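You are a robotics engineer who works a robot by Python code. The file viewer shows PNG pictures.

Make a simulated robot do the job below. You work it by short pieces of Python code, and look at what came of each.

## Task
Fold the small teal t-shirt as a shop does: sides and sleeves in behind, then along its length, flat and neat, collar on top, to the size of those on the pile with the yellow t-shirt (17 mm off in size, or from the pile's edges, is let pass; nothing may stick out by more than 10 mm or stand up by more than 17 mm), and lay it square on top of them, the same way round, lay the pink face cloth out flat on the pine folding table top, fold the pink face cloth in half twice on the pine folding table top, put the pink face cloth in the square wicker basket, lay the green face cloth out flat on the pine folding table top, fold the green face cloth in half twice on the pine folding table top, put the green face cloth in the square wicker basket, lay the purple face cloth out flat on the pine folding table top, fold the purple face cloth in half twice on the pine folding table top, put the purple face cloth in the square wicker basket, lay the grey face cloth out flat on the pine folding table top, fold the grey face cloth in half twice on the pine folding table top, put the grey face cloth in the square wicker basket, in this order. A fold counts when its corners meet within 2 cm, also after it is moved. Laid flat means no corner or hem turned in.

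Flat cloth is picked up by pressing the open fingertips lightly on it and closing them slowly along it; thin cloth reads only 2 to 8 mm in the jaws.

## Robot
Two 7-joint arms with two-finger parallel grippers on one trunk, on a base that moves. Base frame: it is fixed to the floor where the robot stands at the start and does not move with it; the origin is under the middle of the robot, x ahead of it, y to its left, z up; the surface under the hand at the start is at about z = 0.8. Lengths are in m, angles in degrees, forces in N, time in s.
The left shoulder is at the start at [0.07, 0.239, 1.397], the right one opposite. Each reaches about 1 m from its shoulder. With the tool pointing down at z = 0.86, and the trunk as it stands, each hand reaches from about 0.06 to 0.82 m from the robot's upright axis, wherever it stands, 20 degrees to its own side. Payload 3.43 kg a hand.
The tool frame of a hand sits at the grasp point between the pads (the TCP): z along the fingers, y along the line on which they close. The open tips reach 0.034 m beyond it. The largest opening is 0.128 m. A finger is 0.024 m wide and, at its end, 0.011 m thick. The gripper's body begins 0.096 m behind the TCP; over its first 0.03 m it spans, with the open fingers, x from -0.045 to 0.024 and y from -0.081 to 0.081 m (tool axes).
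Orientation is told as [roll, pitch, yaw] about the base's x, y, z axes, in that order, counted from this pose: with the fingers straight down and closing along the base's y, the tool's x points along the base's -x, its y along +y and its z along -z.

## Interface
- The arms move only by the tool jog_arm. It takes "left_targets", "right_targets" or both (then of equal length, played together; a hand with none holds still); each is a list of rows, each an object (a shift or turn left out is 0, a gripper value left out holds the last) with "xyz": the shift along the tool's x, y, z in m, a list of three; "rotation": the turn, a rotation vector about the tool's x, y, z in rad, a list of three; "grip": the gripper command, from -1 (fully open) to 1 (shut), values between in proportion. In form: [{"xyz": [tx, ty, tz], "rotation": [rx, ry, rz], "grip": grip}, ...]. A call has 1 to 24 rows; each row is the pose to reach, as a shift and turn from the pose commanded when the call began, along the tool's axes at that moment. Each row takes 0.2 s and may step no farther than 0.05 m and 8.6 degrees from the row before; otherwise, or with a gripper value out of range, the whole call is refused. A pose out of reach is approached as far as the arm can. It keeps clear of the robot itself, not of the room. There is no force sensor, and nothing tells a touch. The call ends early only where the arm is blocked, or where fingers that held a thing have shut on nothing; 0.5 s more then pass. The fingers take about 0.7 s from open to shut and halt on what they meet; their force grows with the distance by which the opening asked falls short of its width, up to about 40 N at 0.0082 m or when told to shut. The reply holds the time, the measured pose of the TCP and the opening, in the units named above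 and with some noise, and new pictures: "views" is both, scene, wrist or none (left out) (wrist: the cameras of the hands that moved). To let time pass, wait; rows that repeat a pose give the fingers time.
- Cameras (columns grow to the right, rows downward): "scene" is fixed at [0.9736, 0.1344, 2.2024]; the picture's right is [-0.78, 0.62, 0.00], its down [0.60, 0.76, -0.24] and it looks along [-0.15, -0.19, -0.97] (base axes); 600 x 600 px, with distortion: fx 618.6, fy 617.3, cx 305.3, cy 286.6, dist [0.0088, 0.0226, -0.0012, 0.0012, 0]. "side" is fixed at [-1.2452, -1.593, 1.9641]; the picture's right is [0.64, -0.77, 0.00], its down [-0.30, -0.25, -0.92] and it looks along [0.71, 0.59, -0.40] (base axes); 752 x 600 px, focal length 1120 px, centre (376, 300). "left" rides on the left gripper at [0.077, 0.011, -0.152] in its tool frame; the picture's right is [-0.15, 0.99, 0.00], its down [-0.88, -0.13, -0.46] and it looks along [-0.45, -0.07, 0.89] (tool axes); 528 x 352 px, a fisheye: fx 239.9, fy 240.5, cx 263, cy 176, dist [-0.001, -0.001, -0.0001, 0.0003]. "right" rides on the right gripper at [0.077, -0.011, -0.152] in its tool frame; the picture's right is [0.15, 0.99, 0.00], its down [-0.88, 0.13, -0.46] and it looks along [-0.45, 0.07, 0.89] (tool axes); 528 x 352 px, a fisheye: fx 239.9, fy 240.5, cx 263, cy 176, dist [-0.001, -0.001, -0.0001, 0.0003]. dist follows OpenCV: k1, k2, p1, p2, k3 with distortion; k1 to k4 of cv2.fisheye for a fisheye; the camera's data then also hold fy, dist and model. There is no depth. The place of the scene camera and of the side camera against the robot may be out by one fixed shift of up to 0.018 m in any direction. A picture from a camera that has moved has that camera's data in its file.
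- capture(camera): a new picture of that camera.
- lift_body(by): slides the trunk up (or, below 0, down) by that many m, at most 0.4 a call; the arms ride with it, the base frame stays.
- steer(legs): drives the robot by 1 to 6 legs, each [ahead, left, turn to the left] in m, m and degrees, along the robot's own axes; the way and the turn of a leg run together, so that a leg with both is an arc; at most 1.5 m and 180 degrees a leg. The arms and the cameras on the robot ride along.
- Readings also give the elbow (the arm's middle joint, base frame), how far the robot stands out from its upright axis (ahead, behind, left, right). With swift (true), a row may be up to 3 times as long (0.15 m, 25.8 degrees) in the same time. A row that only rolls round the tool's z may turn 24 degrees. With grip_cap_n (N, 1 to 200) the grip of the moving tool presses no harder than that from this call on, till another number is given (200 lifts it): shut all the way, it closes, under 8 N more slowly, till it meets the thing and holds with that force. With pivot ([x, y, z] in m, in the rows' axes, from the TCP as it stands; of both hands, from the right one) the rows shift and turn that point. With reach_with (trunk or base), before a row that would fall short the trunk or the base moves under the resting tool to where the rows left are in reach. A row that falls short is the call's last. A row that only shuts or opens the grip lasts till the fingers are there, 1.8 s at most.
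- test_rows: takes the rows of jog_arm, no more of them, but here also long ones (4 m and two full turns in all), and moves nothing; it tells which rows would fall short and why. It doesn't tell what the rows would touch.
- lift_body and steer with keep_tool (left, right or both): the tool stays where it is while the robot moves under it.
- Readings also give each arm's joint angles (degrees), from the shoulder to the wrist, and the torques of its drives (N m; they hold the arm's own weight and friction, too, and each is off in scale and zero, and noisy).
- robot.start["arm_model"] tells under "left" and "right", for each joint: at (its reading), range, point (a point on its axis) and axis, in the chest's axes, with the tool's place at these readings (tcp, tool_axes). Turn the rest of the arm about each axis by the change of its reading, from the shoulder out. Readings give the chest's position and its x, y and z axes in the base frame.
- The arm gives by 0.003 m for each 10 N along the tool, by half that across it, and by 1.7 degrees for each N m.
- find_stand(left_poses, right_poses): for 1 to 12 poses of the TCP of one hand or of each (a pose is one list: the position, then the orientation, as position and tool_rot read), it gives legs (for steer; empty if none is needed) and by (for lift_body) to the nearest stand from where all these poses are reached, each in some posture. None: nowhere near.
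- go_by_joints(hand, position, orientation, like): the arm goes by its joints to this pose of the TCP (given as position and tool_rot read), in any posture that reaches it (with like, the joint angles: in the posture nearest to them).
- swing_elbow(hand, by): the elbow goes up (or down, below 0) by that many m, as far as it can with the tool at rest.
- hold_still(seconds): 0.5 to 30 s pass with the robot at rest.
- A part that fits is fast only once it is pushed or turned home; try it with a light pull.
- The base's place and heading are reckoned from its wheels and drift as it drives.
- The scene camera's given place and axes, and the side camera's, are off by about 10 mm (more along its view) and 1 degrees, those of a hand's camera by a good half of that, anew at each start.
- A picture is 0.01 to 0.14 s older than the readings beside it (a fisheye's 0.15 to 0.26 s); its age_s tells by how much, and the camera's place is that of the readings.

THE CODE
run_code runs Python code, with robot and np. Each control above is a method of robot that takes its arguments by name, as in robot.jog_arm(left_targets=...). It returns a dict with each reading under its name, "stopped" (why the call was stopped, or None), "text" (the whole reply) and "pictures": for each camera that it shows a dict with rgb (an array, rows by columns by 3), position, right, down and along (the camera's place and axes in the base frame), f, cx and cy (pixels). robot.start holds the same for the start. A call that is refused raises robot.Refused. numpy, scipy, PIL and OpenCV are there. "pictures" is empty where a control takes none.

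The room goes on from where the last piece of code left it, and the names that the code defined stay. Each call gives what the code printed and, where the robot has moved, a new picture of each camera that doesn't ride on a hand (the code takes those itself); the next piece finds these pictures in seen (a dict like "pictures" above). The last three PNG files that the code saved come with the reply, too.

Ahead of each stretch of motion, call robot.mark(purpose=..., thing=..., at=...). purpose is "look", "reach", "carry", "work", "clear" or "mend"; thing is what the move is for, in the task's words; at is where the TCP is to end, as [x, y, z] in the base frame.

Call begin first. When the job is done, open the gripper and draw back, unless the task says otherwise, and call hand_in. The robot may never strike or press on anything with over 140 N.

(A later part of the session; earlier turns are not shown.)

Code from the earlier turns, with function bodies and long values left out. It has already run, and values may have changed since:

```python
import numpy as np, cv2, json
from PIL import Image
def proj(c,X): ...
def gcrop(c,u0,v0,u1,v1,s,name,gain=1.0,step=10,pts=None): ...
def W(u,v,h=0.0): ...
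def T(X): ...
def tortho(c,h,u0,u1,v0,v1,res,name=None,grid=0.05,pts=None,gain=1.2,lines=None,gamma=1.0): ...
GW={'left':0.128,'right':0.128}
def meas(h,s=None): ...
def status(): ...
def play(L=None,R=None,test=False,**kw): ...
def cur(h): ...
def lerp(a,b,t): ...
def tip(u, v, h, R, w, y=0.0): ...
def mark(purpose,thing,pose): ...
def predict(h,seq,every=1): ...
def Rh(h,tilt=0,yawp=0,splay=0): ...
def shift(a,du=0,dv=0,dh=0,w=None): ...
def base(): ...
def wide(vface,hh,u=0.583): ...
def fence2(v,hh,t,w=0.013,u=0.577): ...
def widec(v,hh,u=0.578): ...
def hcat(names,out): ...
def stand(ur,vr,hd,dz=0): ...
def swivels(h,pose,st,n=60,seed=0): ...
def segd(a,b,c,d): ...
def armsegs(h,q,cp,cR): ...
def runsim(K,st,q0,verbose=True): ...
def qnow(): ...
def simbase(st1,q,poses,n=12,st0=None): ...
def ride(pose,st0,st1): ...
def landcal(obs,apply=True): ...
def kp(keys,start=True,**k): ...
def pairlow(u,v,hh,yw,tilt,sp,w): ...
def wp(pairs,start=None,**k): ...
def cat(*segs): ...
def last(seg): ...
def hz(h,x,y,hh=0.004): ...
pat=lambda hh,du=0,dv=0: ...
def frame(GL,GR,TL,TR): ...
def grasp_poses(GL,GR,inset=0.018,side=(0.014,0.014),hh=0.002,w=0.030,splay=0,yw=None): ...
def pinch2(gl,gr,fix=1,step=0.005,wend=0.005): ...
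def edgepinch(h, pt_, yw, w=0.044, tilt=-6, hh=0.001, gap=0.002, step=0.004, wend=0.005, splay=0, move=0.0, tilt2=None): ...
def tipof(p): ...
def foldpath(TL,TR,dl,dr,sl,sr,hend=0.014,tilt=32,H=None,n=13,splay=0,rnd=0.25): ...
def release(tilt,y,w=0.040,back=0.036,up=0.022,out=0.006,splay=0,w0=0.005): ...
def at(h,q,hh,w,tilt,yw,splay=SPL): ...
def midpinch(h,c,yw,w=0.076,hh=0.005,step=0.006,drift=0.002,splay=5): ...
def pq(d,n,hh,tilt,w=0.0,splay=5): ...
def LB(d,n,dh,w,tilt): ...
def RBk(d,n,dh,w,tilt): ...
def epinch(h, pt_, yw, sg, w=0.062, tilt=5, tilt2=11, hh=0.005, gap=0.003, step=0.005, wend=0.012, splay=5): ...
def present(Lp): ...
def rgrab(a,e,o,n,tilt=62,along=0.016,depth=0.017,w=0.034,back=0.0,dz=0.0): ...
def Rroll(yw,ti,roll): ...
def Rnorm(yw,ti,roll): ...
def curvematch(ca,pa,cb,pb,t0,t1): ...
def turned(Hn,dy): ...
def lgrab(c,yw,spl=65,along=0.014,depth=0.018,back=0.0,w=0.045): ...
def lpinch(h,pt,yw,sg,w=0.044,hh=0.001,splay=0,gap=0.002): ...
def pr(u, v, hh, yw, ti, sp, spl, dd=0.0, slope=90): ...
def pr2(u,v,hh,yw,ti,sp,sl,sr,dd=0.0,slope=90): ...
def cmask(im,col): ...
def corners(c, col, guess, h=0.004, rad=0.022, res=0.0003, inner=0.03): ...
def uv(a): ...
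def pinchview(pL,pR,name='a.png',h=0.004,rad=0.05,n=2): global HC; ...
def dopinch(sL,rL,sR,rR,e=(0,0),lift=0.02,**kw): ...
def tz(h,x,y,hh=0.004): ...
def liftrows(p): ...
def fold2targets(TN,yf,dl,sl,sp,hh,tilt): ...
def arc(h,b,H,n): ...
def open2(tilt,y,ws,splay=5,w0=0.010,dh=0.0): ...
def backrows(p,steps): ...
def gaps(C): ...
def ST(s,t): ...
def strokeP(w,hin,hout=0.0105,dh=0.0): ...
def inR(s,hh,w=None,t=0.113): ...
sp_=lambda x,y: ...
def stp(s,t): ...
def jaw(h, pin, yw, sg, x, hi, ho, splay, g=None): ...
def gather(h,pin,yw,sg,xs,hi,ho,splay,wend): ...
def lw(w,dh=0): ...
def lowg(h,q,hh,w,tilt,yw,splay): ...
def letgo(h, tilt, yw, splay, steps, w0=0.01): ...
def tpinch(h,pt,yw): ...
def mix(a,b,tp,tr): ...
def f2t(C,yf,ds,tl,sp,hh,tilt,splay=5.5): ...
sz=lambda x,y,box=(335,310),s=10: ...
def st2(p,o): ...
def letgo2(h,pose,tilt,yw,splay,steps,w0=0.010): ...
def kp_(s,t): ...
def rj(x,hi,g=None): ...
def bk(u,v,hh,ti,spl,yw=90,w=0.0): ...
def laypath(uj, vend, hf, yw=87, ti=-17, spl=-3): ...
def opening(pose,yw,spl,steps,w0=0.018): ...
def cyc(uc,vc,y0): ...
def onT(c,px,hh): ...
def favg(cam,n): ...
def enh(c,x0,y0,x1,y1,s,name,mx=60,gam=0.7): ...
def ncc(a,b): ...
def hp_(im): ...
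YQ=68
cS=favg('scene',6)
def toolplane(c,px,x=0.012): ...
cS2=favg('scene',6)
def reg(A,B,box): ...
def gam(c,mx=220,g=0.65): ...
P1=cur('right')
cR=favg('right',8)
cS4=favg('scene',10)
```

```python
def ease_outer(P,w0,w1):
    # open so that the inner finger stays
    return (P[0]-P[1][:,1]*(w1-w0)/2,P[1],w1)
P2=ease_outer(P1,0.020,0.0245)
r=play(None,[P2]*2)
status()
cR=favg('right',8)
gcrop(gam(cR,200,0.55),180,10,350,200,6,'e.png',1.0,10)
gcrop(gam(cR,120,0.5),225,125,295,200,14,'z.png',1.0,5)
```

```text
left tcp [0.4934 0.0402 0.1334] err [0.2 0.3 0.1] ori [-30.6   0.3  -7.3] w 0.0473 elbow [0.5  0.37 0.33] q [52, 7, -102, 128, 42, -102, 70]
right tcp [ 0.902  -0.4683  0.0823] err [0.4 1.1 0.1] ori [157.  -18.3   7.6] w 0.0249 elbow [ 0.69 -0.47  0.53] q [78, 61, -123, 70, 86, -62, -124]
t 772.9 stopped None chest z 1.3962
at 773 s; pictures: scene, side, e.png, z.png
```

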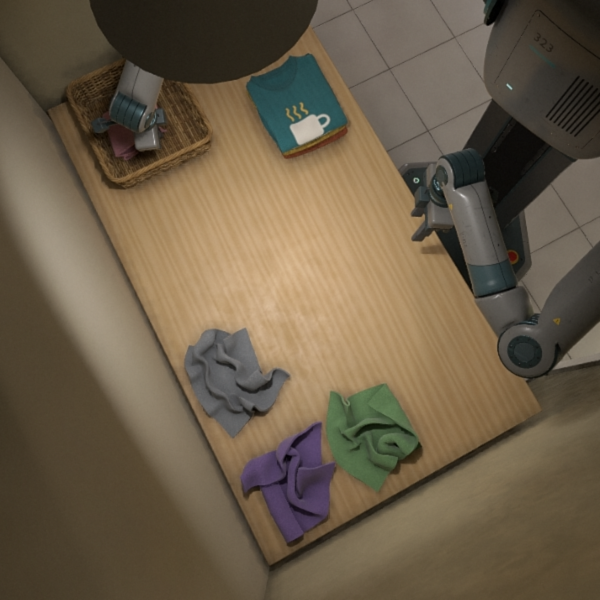

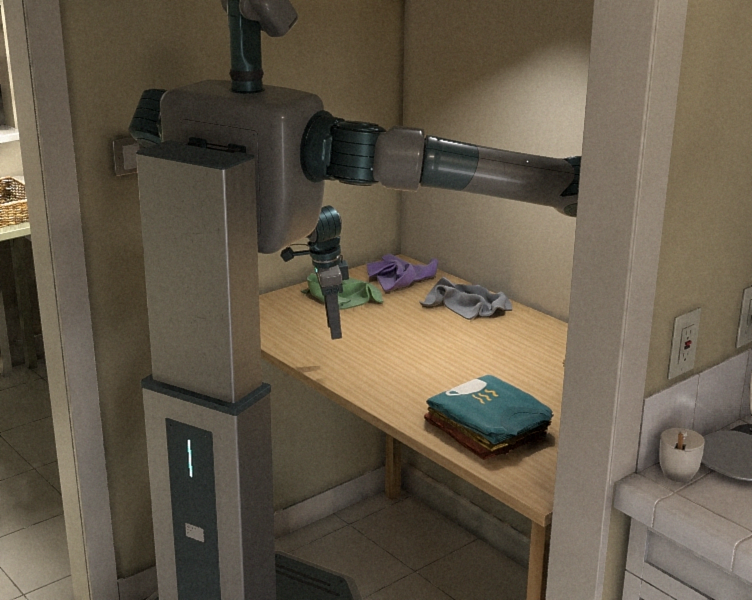

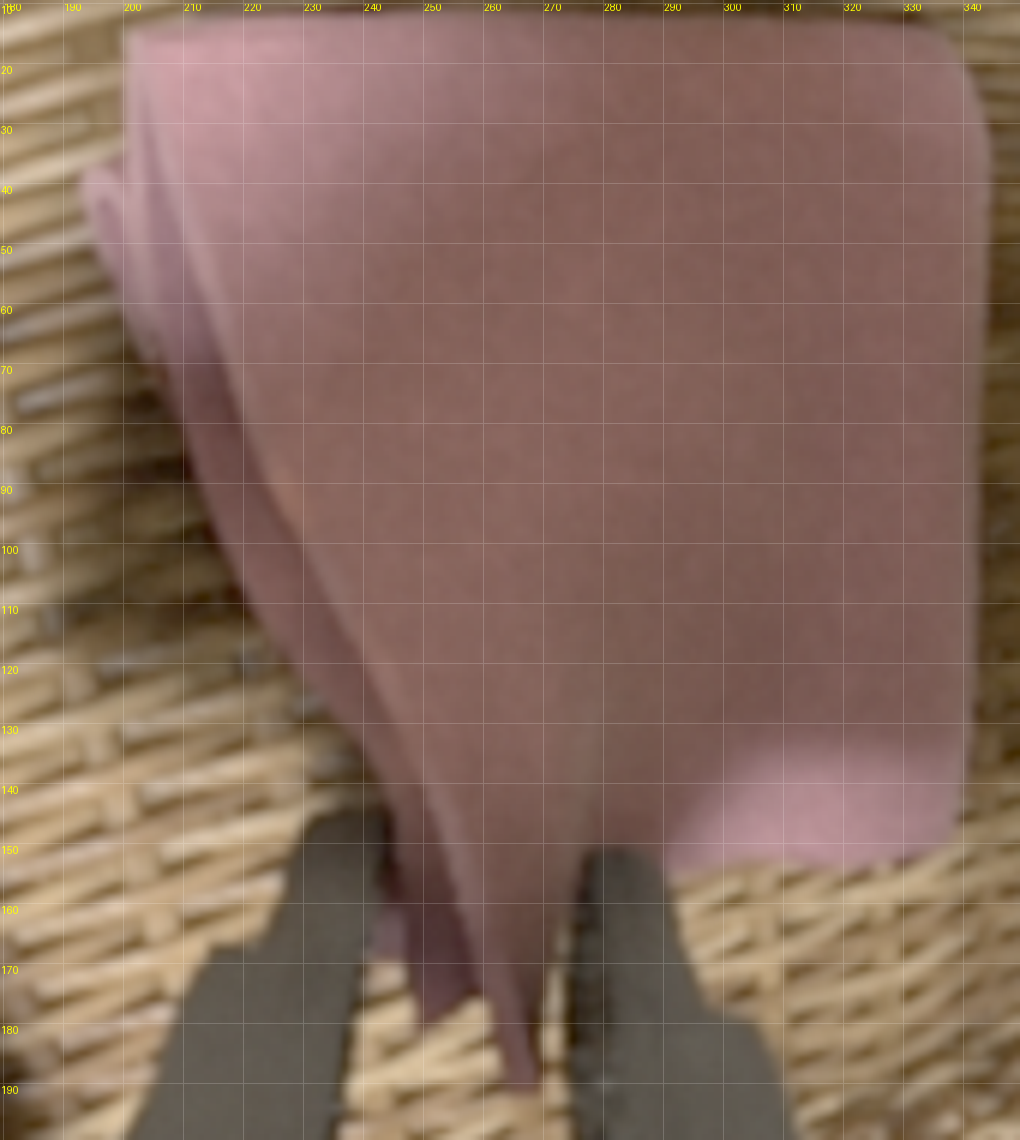

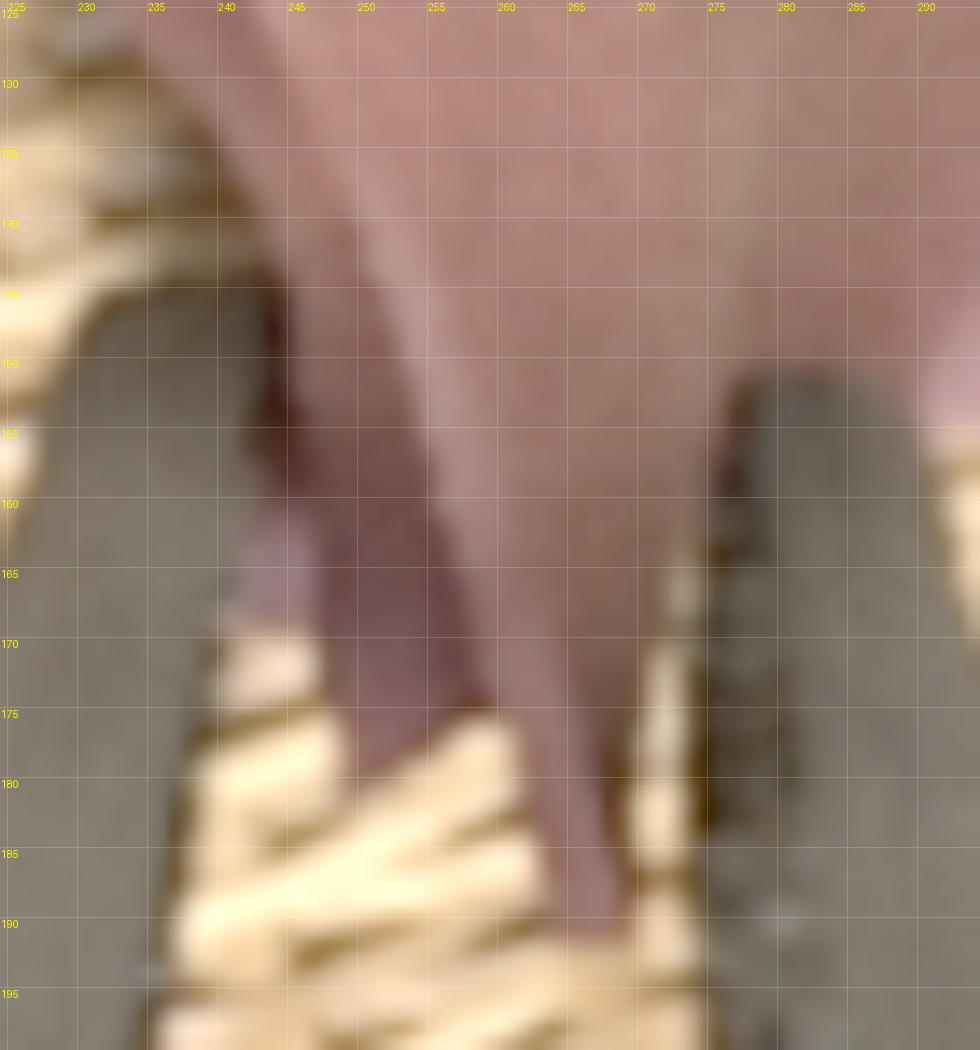

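```python
cS5=favg('scene',12)
pts=[]
for px in [(241,168.5),(250,181),(266,191)]:
    print(px,[(hh,onT(cR,px,hh).round(4)[:2].tolist(),proj(cS5,W(*(onT(cR,px,hh)+[0.006,0.007,0])))[0].round(1).tolist()) for hh in (0.02,0.035,0.05,0.065,0.08)])
gcrop(gam(cS5,160,0.8),105,95,180,165,14,'s.png',1.0,5)
p,R=meas('right');w=0.0249
for nm,y in(('inner',w/2),('outer',-w/2)):
    for x in(-0.012,0.012):
        X=T(p+R@np.array([x,y,0.034]));print(nm,x,X.round(4),proj(cR,W(*X))[0].round(1),proj(cS5,W(*(X+[0.006,0.007,0])))[0].round(1))
```

```text
(241, 168.5) [(0.02, [0.8788, -0.4703], [167.9, 133.9]), (0.035, [0.8877, -0.4684], [163.6, 133.2]), (0.05, [0.8967, -0.4666], [159.1, 132.5]), (0.065, [0.9056, -0.4648], [154.6, 131.8]), (0.08, [0.9146, -0.4629], [150.0, 131.1])]
(250, 181) [(0.02, [0.862, -0.4752], [173.3, 129.3]), (0.035, [0.8722, -0.473], [168.6, 129.0]), (0.05, [0.8825, -0.4707], [163.8, 128.6]), (0.065, [0.8928, -0.4685], [158.9, 128.2]), (0.08, [0.903, -0.4663], [153.9, 127.8])]
(266, 191) [(0.02, [0.8433, -0.4883], [177.9, 121.7]), (0.035, [0.855, -0.485], [172.9, 121.9]), (0.05, [0.8667, -0.4818], [167.8, 122.0]), (0.065, [0.8784, -0.4785], [162.6, 122.2]), (0.08, [0.8902, -0.4753], [157.3, 122.3])]
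inner -0.012 [ 0.8823 -0.4854  0.0545] [268.4 177.6] [160.8 122.6]
inner 0.012 [ 0.9046 -0.4943  0.0545] [273.5 150.4] [150.7 123.6]
outer -0.012 [ 0.8909 -0.4637  0.0461] [238.1 173.4] [162.2 133.3]
outer 0.012 [ 0.9132 -0.4725  0.0461] [241.6 145.8] [152.1 134.2]
at 773 s; pictures: s.png
```

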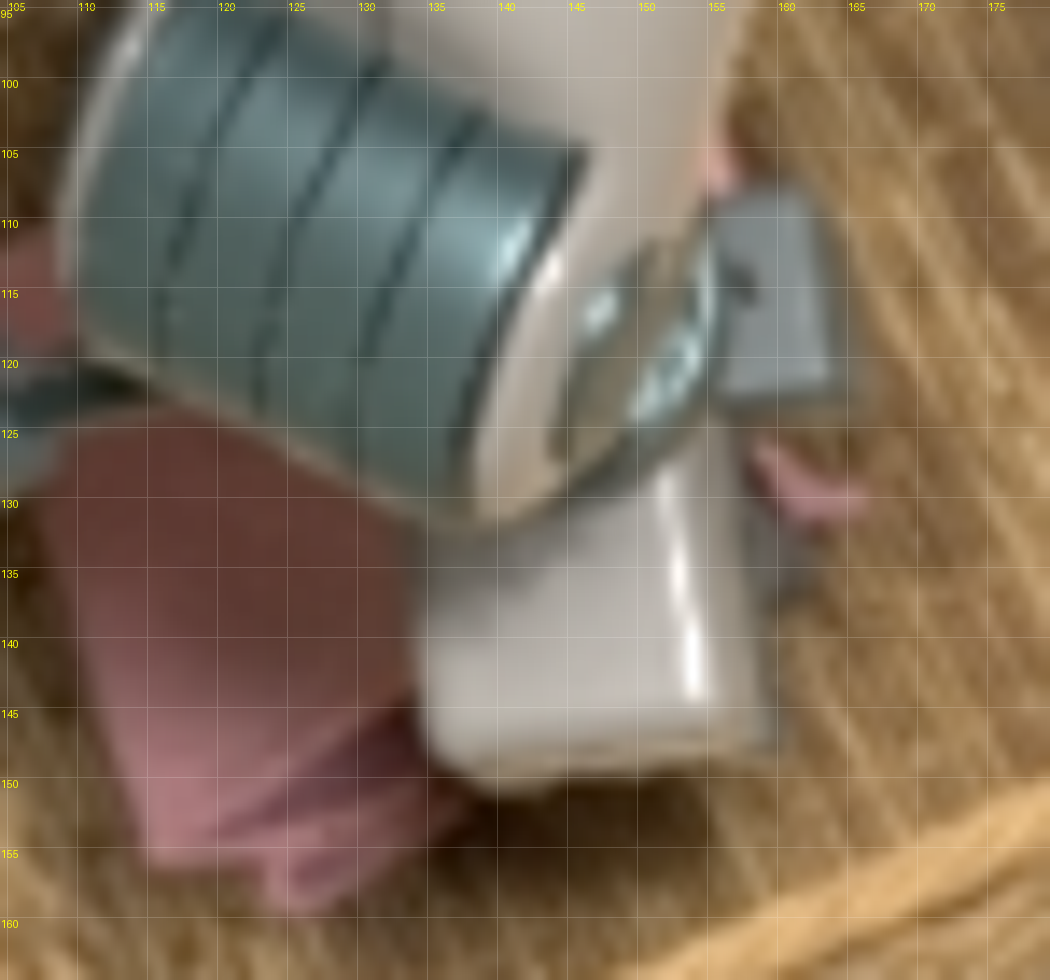

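```python
ims=[]
for c in (cS,cS2,cS5):
    tortho(gam(c,170,0.8),0.015,0.83,1.05,-0.63,-0.39,0.0005,'t.png',grid=0.02,gain=1.0);ims.append(np.array(Image.open('t.png')))
Image.fromarray(np.hstack(ims)).save('s.png')
a=cR['f32'];red=(a[...,0]+a[...,2]-2*a[...,1])/(a.sum(2)+20)
im=np.clip((red[100:200,205:300]+0.06)/0.18,0,1)*255
Image.fromarray(np.hstack([np.repeat(im[...,None],3,2),np.clip(a[100:200,205:300]*1.3,0,255)]).astype(np.uint8)).resize((190*7,700),Image.BICUBIC).save('t.png')
```

```text
at 773 s; pictures: s.png, t.png
```

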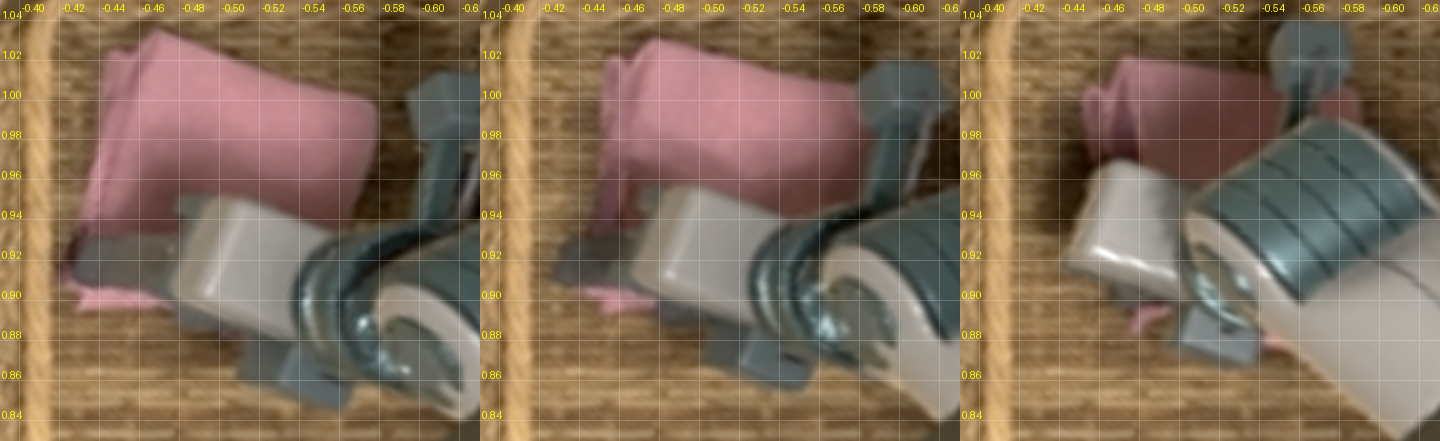

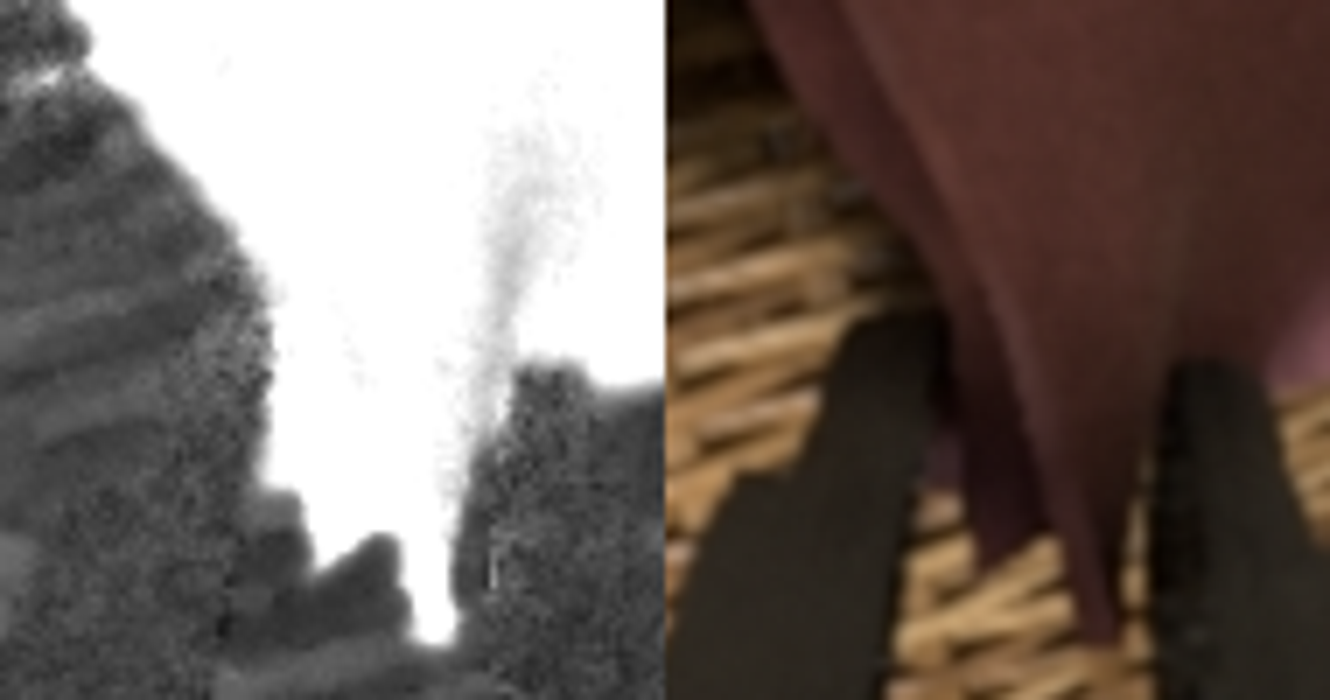

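```python
Pc=(P2[0]+P2[1][:,1]*(0.0245-0.011)/2,P2[1],0.0)
e=-uv(76)*0.014+uv(166)*0.006
P3=shift(Pc,e[0],e[1],0.004)
mark('mend','pink face cloth',P3)
r=play(None,[(lerp(P2,Pc,0.5)[0],P2[1],0.017),Pc,Pc,lerp(Pc,P3,0.5),P3],grip_cap_n=9)
status()
cR=favg('right',8)
gcrop(gam(cR,200,0.55),180,10,350,200,6,'e.png',1.0,10)
gcrop(gam(cR,120,0.5),215,120,295,200,12,'z.png',1.0,5)
cS6=favg('scene',12);gcrop(gam(cS6,160,0.8),105,95,180,165,14,'s.png',1.0,5)
```

```text
left tcp [0.4934 0.0403 0.1334] err [0.2 0.4 0.1] ori [-30.5   0.3  -7.3] w 0.0473 elbow [0.5  0.37 0.33] q [52, 7, -102, 128, 42, -102, 70]
right tcp [ 0.8901 -0.4866  0.0885] err [0.2 0.7 0. ] ori [156.7 -18.2   7.7] w 0.0107 elbow [ 0.67 -0.49  0.54] q [78, 64, -123, 72, 85, -63, -124]
t 774.7 stopped None chest z 1.3962
at 775 s; pictures: scene, side, e.png, z.png, s.png
```

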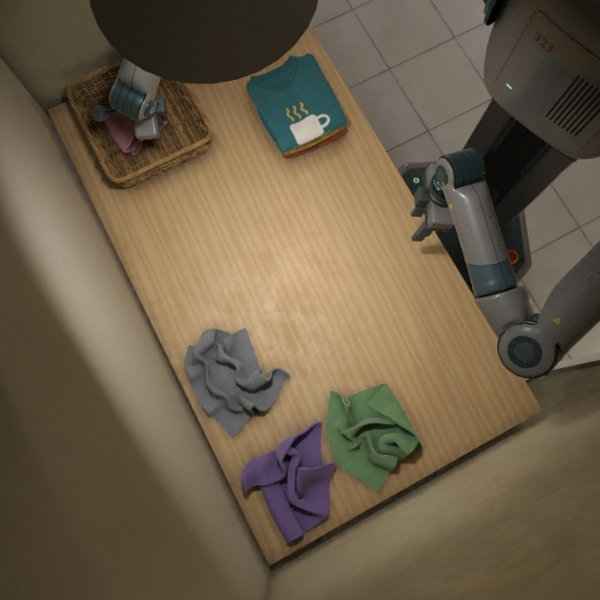

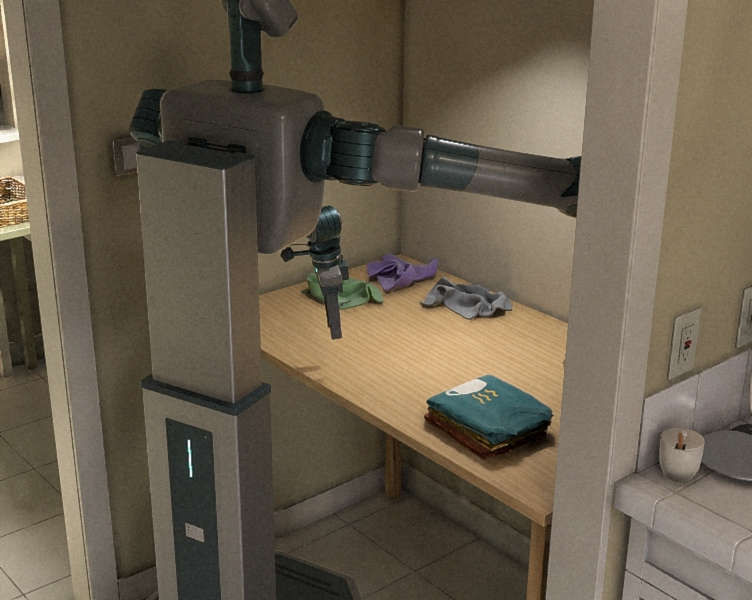

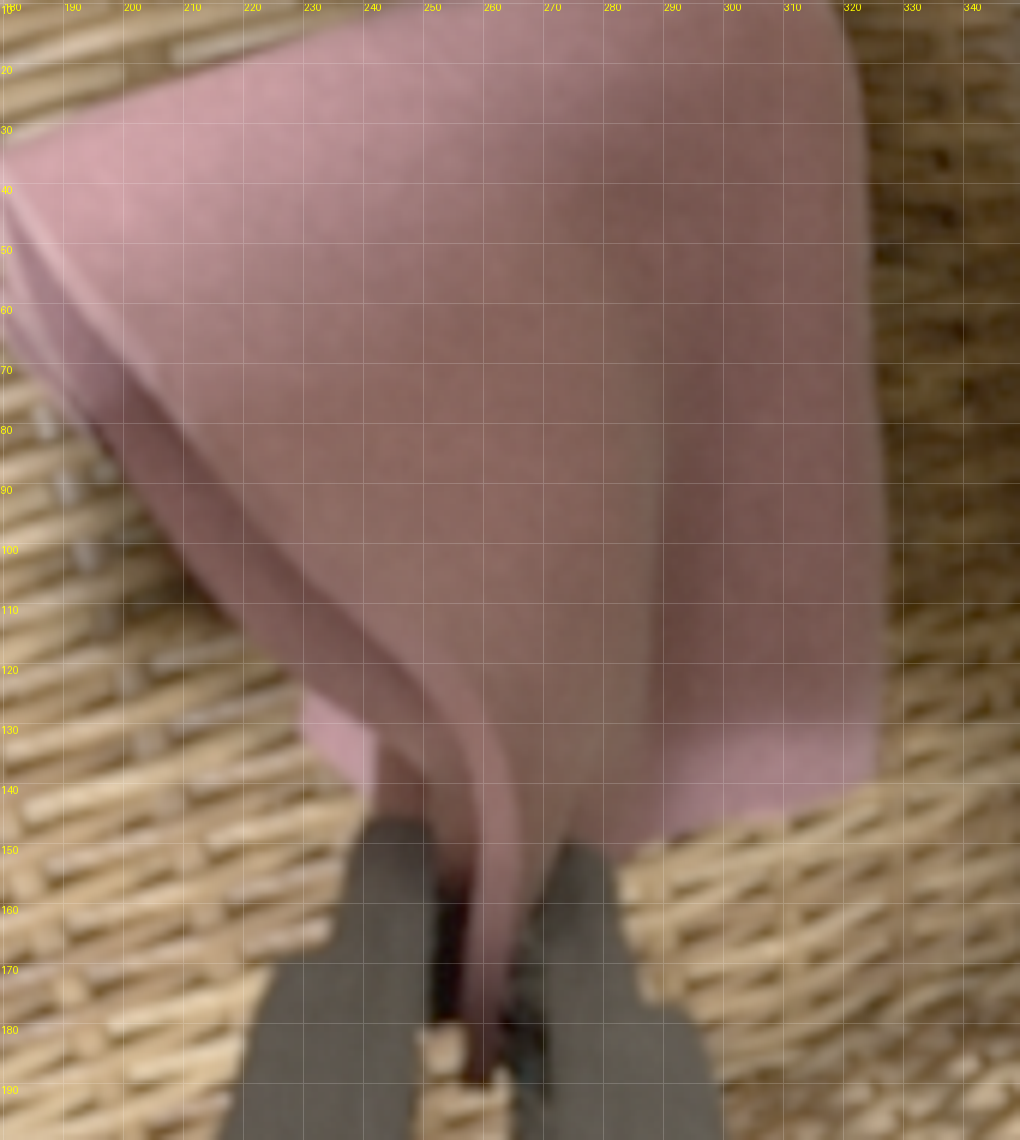

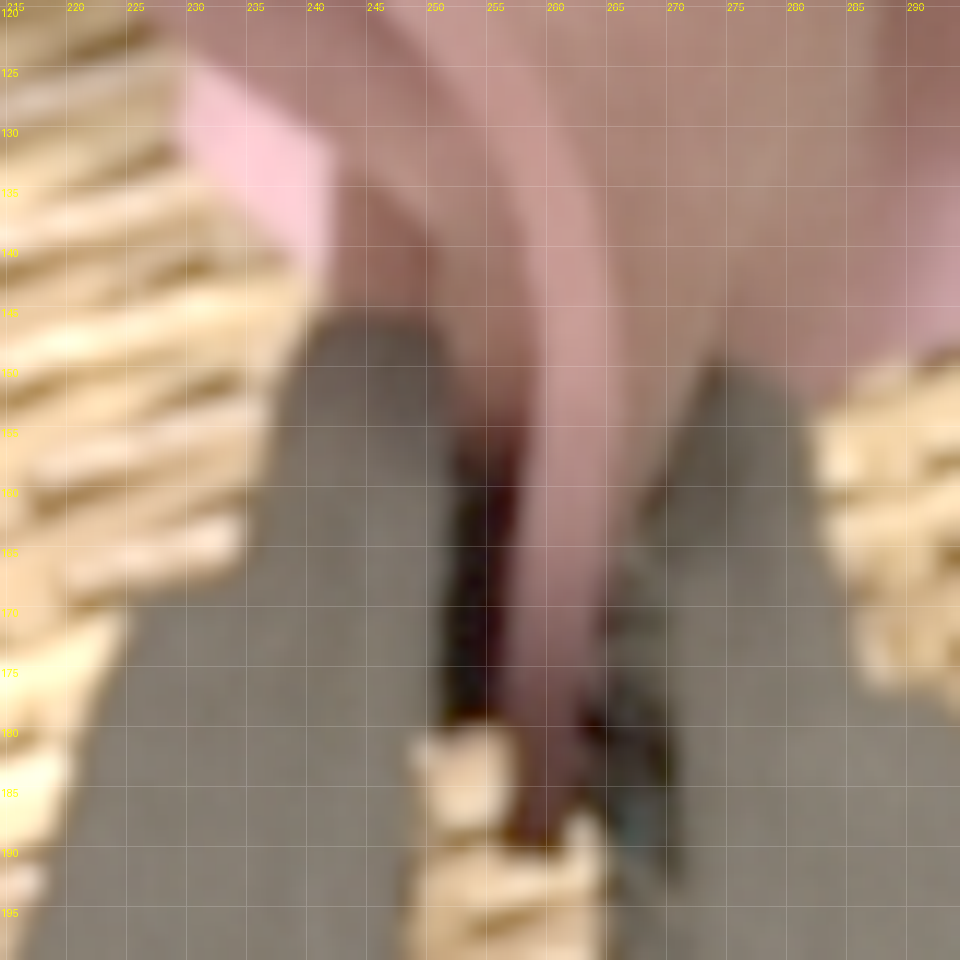

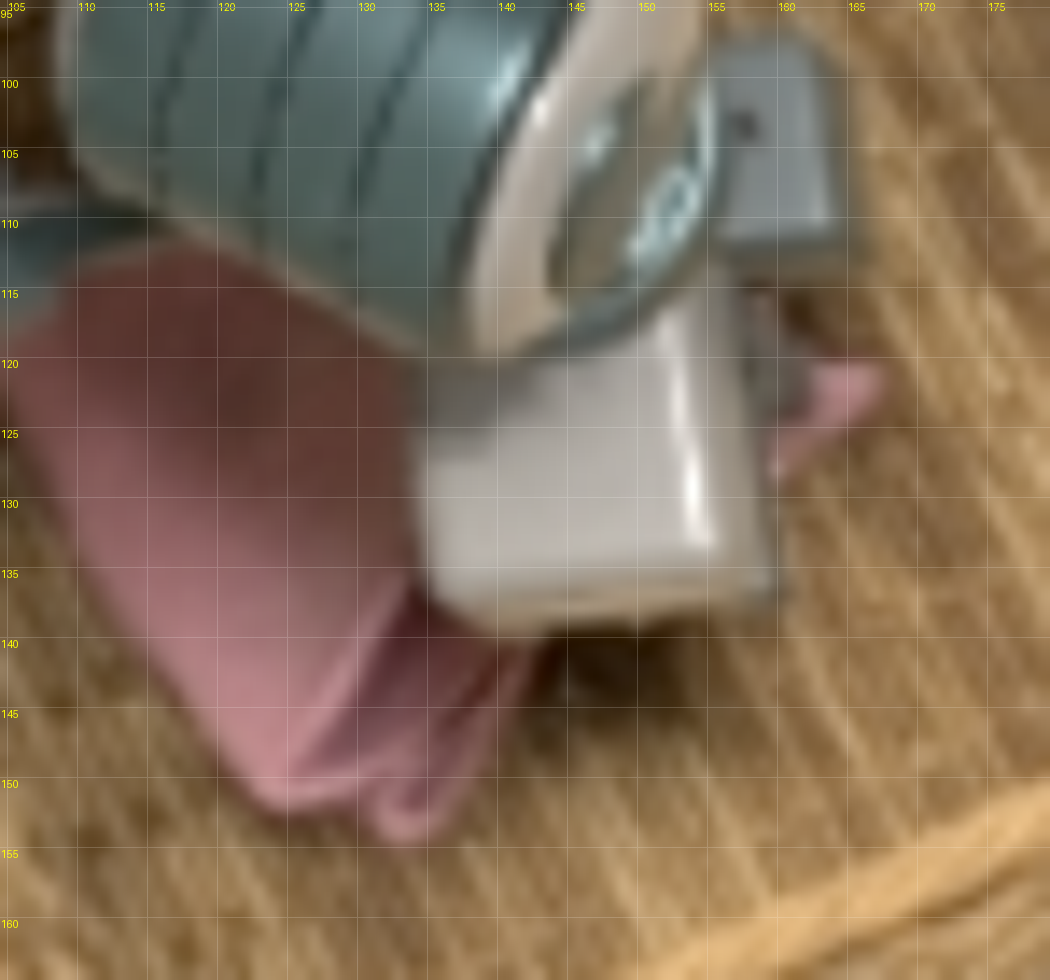

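```python
Image.fromarray(gam(cR)['rgb']).resize((1056,704),Image.BICUBIC).save('r.png')
for nm,px in(('k1',(167.2,121.2)),('edge',(159.8,128.3))):
  for hh in (0.01,0.02,0.03,0.04,0.05):
    X=onT(cS6,px,hh)-[0.006,0.007,0];print(nm,hh,X.round(4),proj(cR,W(*X))[0].round(1))
for px in [(229,130),(230,124),(240,142)]:
    print(px,[(hh,onT(cR,px,hh).round(4)[:2].tolist(),proj(cS6,W(*(onT(cR,px,hh)+[0.006,0.007,0])))[0].round(1).tolist()) for hh in (0.01,0.02,0.03,0.04)])
p,R=meas('right');w=0.0107
for nm,y in(('inner',w/2),('outer',-w/2)):
    for x in(-0.012,0.012):
        X=T(p+R@np.array([x,y,0.034]));print(nm,x,X.round(4),proj(cR,W(*X))[0].round(1),proj(cS6,W(*(X+[0.006,0.007,0])))[0].round(1))
tortho(gam(cS6,170,0.8),0.015,0.83,1.05,-0.63,-0.39,0.0003,'t.png',grid=0.02,gain=1.0)
tortho(gam(cR,200,0.6),0.012,0.83,1.05,-0.63,-0.39,0.0003,'u.png',grid=0.02,gain=1.0)
```

```text
k1 0.01 [ 0.8653 -0.5074  0.01  ] [254.6 155.7]
k1 0.02 [ 0.8657 -0.5017  0.02  ] [252.1 161.6]
k1 0.03 [ 0.8662 -0.4959  0.03  ] [249.5 167.9]
k1 0.04 [ 0.8666 -0.4901  0.04  ] [246.6 174.9]
k1 0.05 [ 0.8671 -0.4844  0.05  ] [243.4 182.4]
edge 0.01 [ 0.8895 -0.4986  0.01  ] [240.4 137.3]
edge 0.02 [ 0.8898 -0.4929  0.02  ] [237.3 142.8]
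edge 0.03 [ 0.89   -0.4872  0.03  ] [233.9 148.9]
edge 0.04 [ 0.8903 -0.4815  0.04  ] [230.2 155.5]
edge 0.05 [ 0.8906 -0.4758  0.05  ] [226.1 162.8]
(229, 130) [(0.01, [0.9004, -0.4901], [157.2, 133.0]), (0.02, [0.9043, -0.489], [155.1, 132.1]), (0.03, [0.9082, -0.4878], [152.9, 131.3]), (0.04, [0.9121, -0.4867], [150.6, 130.4])]
(230, 124) [(0.01, [0.9057, -0.4926], [154.8, 133.1]), (0.02, [0.9093, -0.4913], [152.8, 132.2]), (0.03, [0.913, -0.4901], [150.7, 131.4]), (0.04, [0.9166, -0.4888], [148.5, 130.5])]
(240, 142) [(0.01, [0.885, -0.497], [161.7, 128.0]), (0.02, [0.8896, -0.4955], [159.4, 127.4]), (0.03, [0.8943, -0.494], [157.0, 126.7]), (0.04, [0.8989, -0.4926], [154.6, 126.1])]
inner -0.012 [ 0.8728 -0.4974  0.0583] [259.3 176.3] [161.9 116.1]
inner 0.012 [ 0.8951 -0.5064  0.0583] [264.  148.9] [151.8 117. ]
outer -0.012 [ 0.8766 -0.4881  0.0547] [246.3 174.4] [162.5 120.7]
outer 0.012 [ 0.8989 -0.4971  0.0547] [250.3 146.9] [152.4 121.6]
at 775 s; pictures: r.png, t.png, u.png
```

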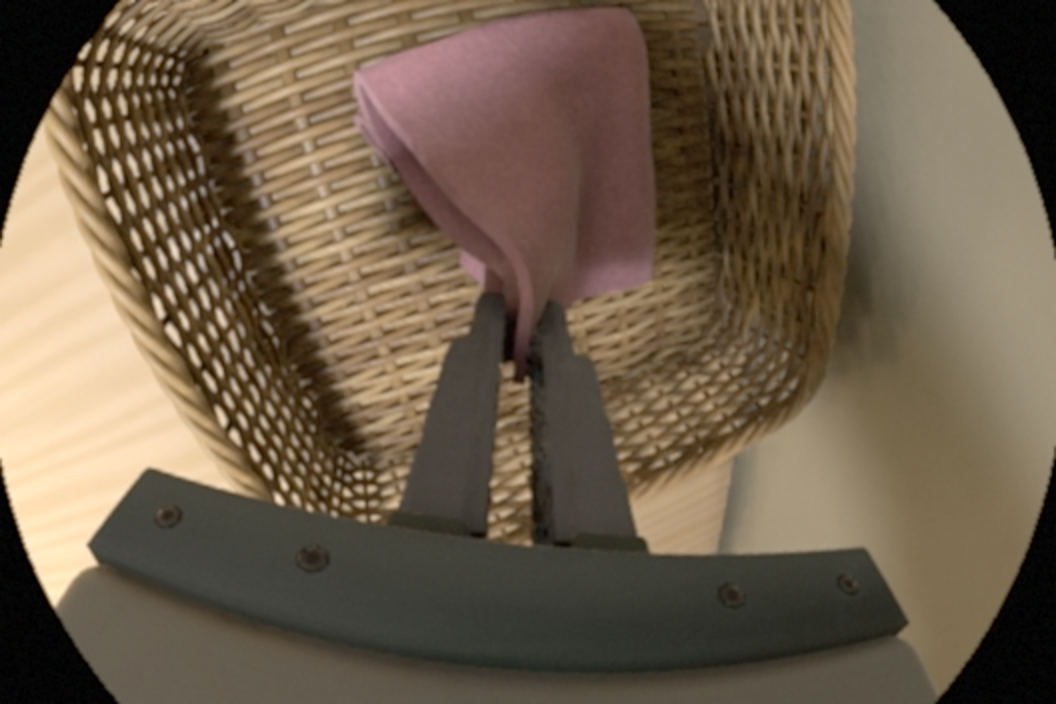

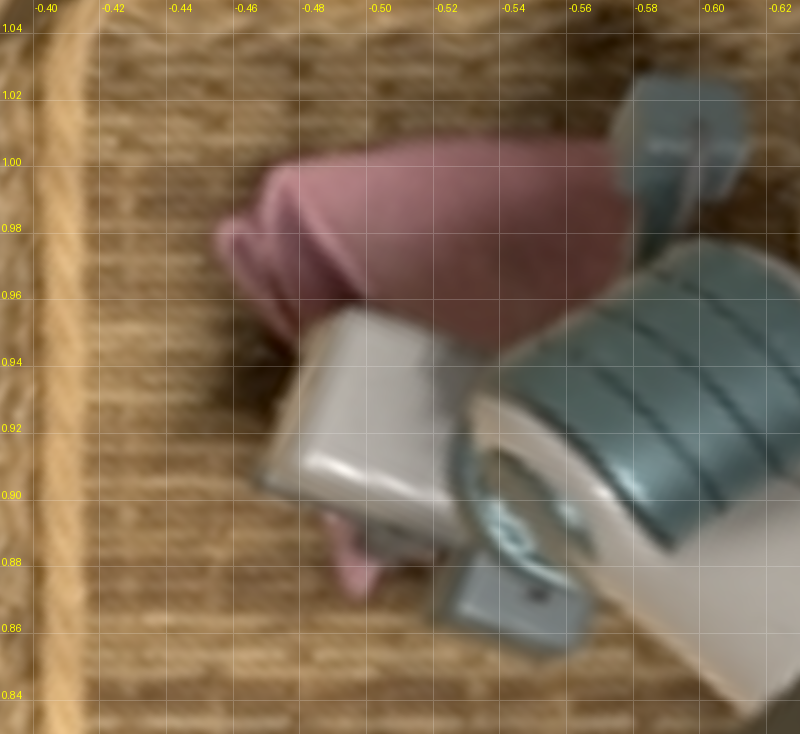

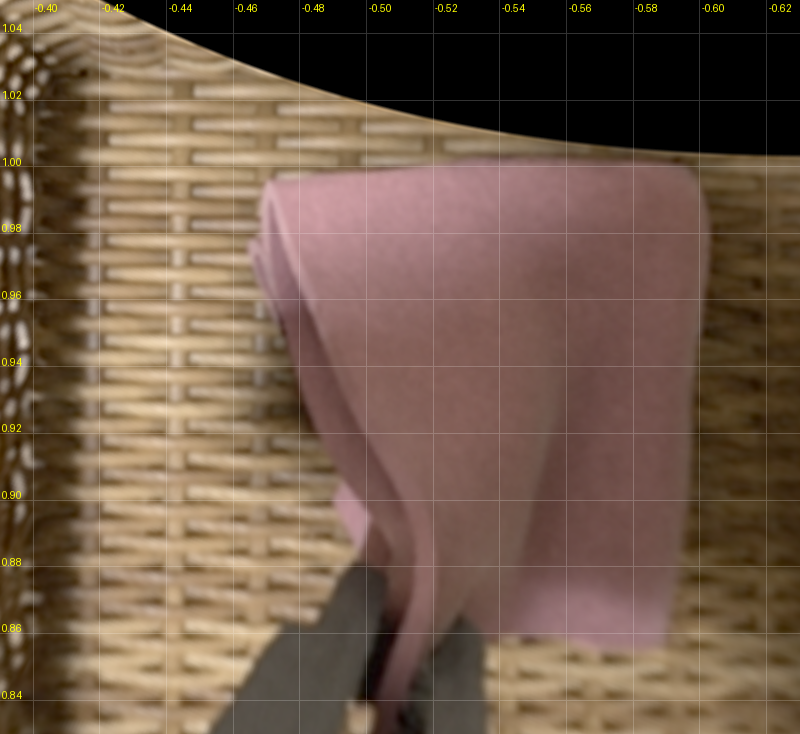

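```python
P3=cur('right')
P4=shift(P3,0.001,0.002,-0.022)
mark('mend','pink face cloth',P4)
r=play(None,[lerp(P3,P4,0.3),lerp(P3,P4,0.7),P4])
status()
def bask(n=8):
    global cR,cS6
    cR=favg('right',n);cS6=favg('scene',10)
    gcrop(gam(cR,200,0.55),170,0,360,200,6,'e.png',1.0,10)
    gcrop(gam(cS6,160,0.8),100,92,180,170,13,'s.png',1.0,5)
    tortho(gam(cR,200,0.6),0.012,0.83,1.05,-0.63,-0.39,0.0003,'u.png',grid=0.02,gain=1.0)
bask()
```

```text
left tcp [0.4933 0.0402 0.1334] err [0.1 0.3 0.1] ori [-30.6   0.3  -7.3] w 0.0473 elbow [0.5  0.37 0.33] q [52, 7, -102, 128, 42, -102, 70]
right tcp [ 0.8915 -0.4848  0.0667] err [0.6 0.6 0.2] ori [156.7 -18.3   7.6] w 0.0107 elbow [ 0.68 -0.48  0.52] q [75, 62, -122, 69, 86, -60, -124]
t 776.0 stopped None chest z 1.3963
at 776 s; pictures: scene, side, e.png, s.png, u.png
```

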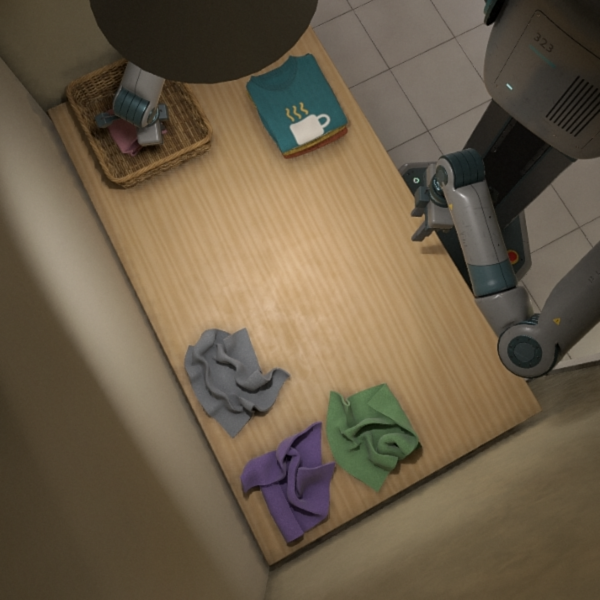

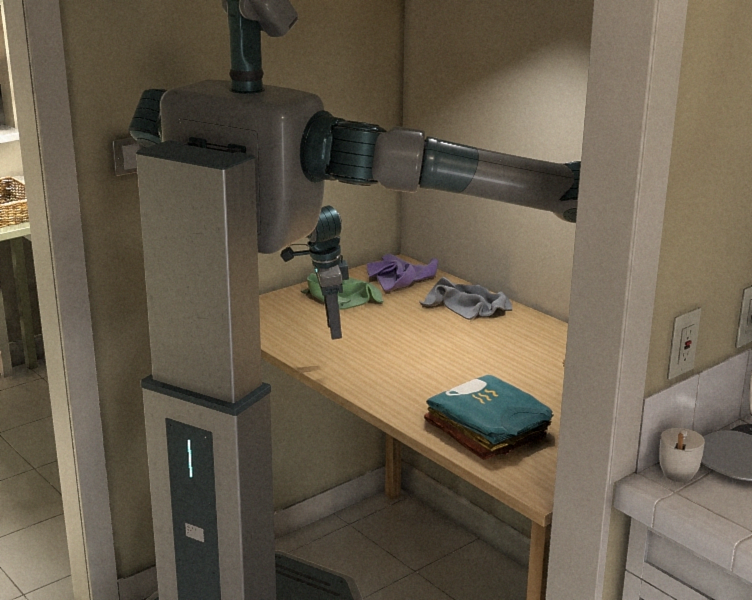

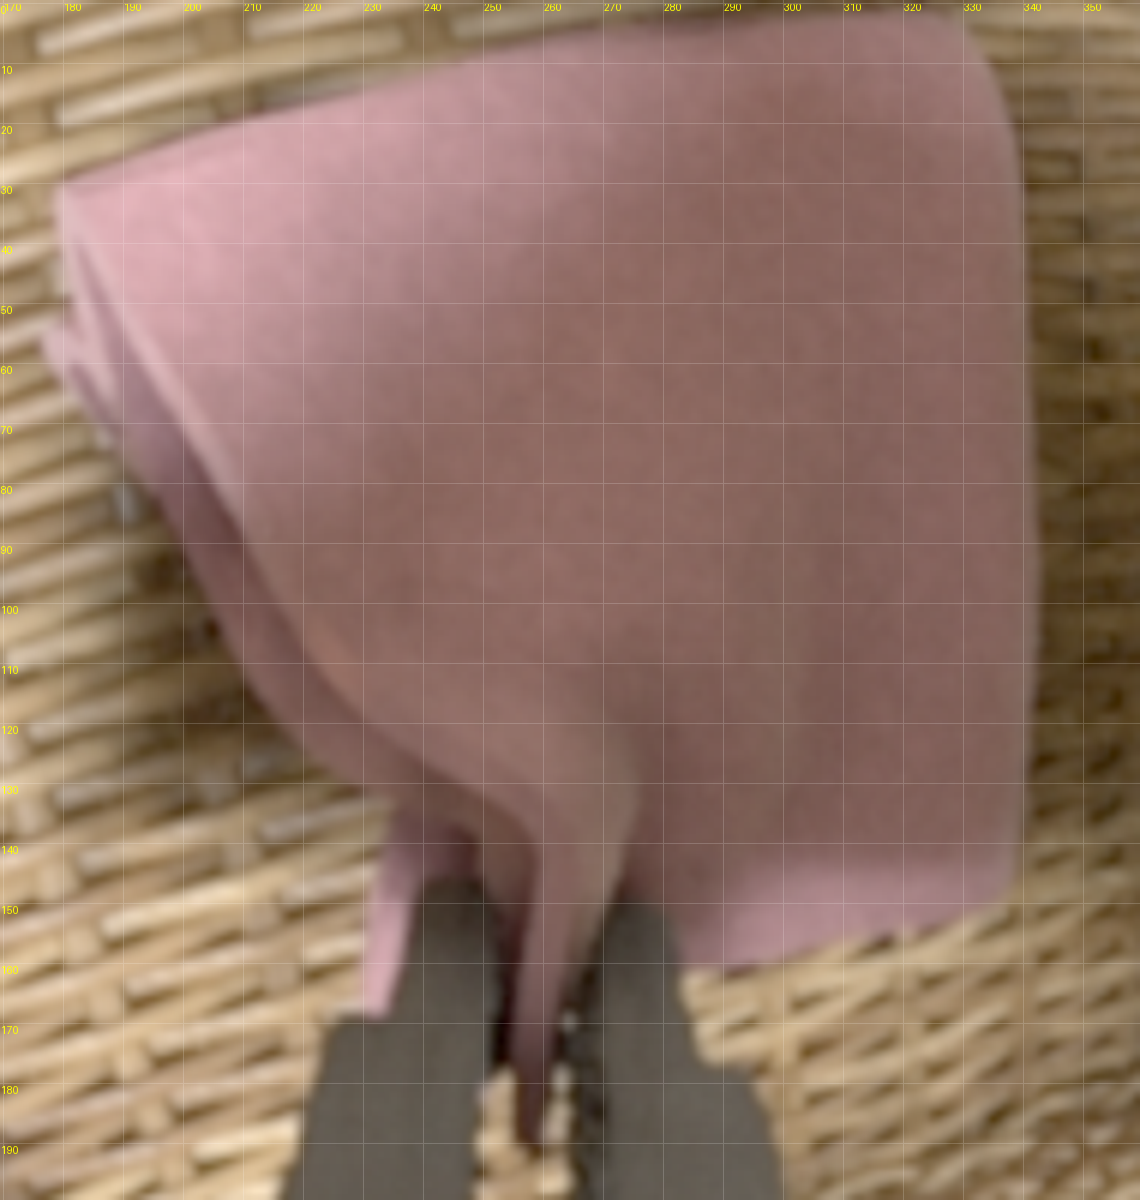

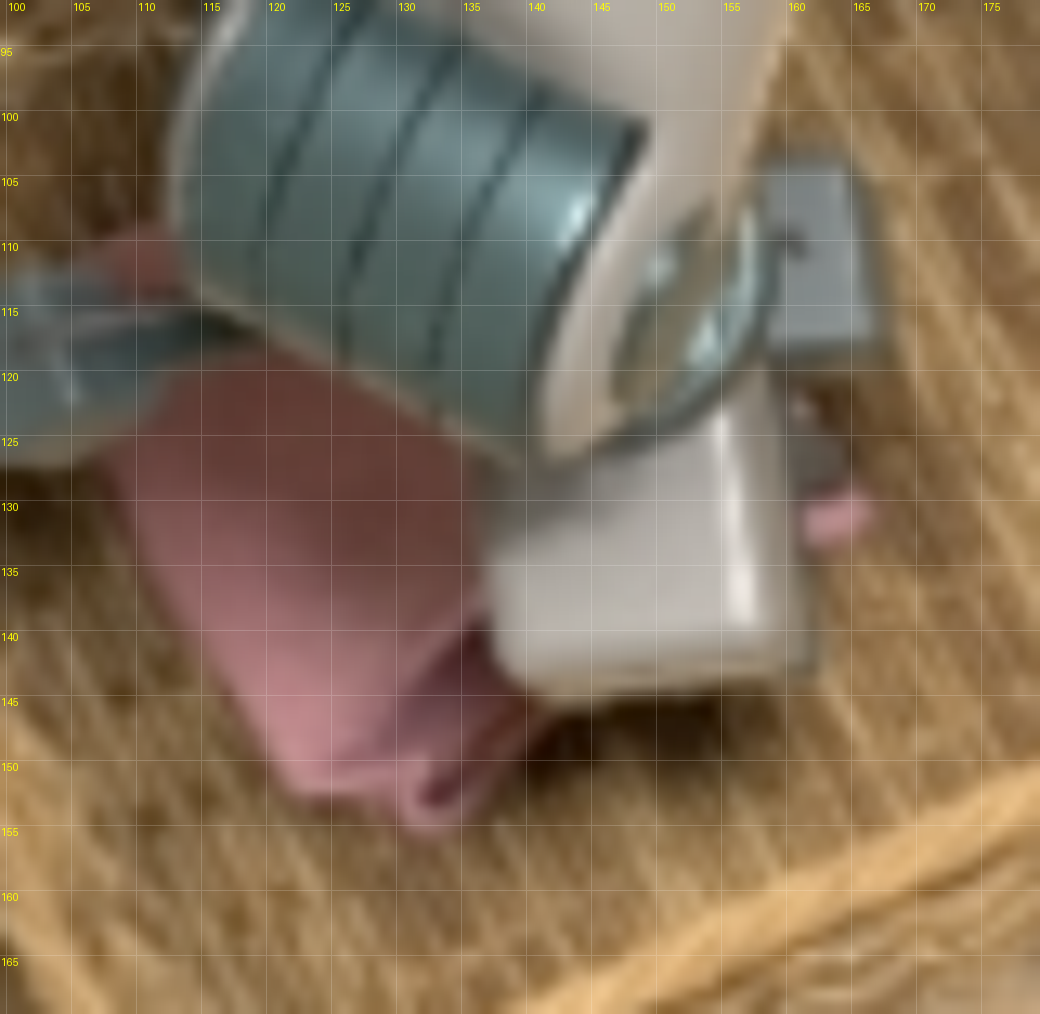

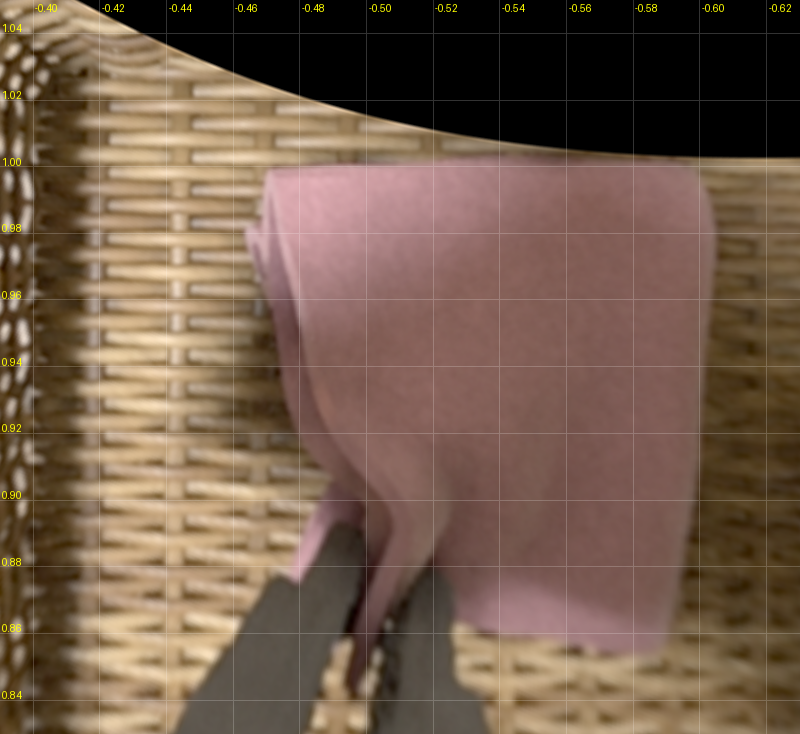

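```python
P4=cur('right');pi_=T(P4[0]+P4[1]@np.array([0,0.0054,0.034]));print(pi_)
def J(q,hh,w,ti,g=None,yw=YQ):
    p,R,_=tip(q[0],q[1],hh,Rh('right',ti,yw,0),w,y=w/2);return (p,R,w if g is None else g)
q0=pi_[:2]+np.array([0.0,0.001]);dq=np.array([0.006,0.027])
seq=[J(q0,0.028,0.0107,-19,0),J(q0,0.0218,0.0107,-19,0),J(q0,0.0215,0.019,-17),J(q0,0.0212,0.029,-13),J(q0+dq*0.15,0.021,0.038,-9),J(q0+dq*0.4,0.021,0.046,-5),
     J(q0+dq*0.7,0.021,0.046,-2),J(q0+dq*0.92,0.021,0.046,0),J(q0+dq,0.0212,0.046,1),J(q0+dq,0.028,0.046,1),J(q0+dq,0.045,0.046,1),J(q0+dq+[-0.004,0],0.066,0.046,1),J(q0+dq+[-0.006,0],0.076,0.046,1)]
predict('right',seq)
mark('mend','pink face cloth',seq[-1])
GW['right']=0
r=play(None,seq)
status();bask()
```

```text
[ 0.88476527 -0.50075643  0.03632167]
right elbow v range -0.54 -0.47 h min 0.51 end [ 0.63 -0.54  0.55] q [77, 72, -114, 77, 95, -52, -135] res 0.0001
left tcp [0.4935 0.0401 0.1334] err [0.4 0.3 0.1] ori [-30.5   0.3  -7.2] w 0.0473 elbow [0.5  0.37 0.33] q [52, 7, -102, 128, 42, -102, 70]
right tcp [ 0.8939 -0.4515  0.1101] err [ 0.7  0.4 -0.3] ori [158.    0.9  -0.6] w 0.0467 elbow [ 0.63 -0.54  0.55] q [77, 73, -114, 78, 94, -52, -134]
t 779.1 stopped None chest z 1.3964
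at 779 s; pictures: scene, side, e.png, s.png, u.png
```

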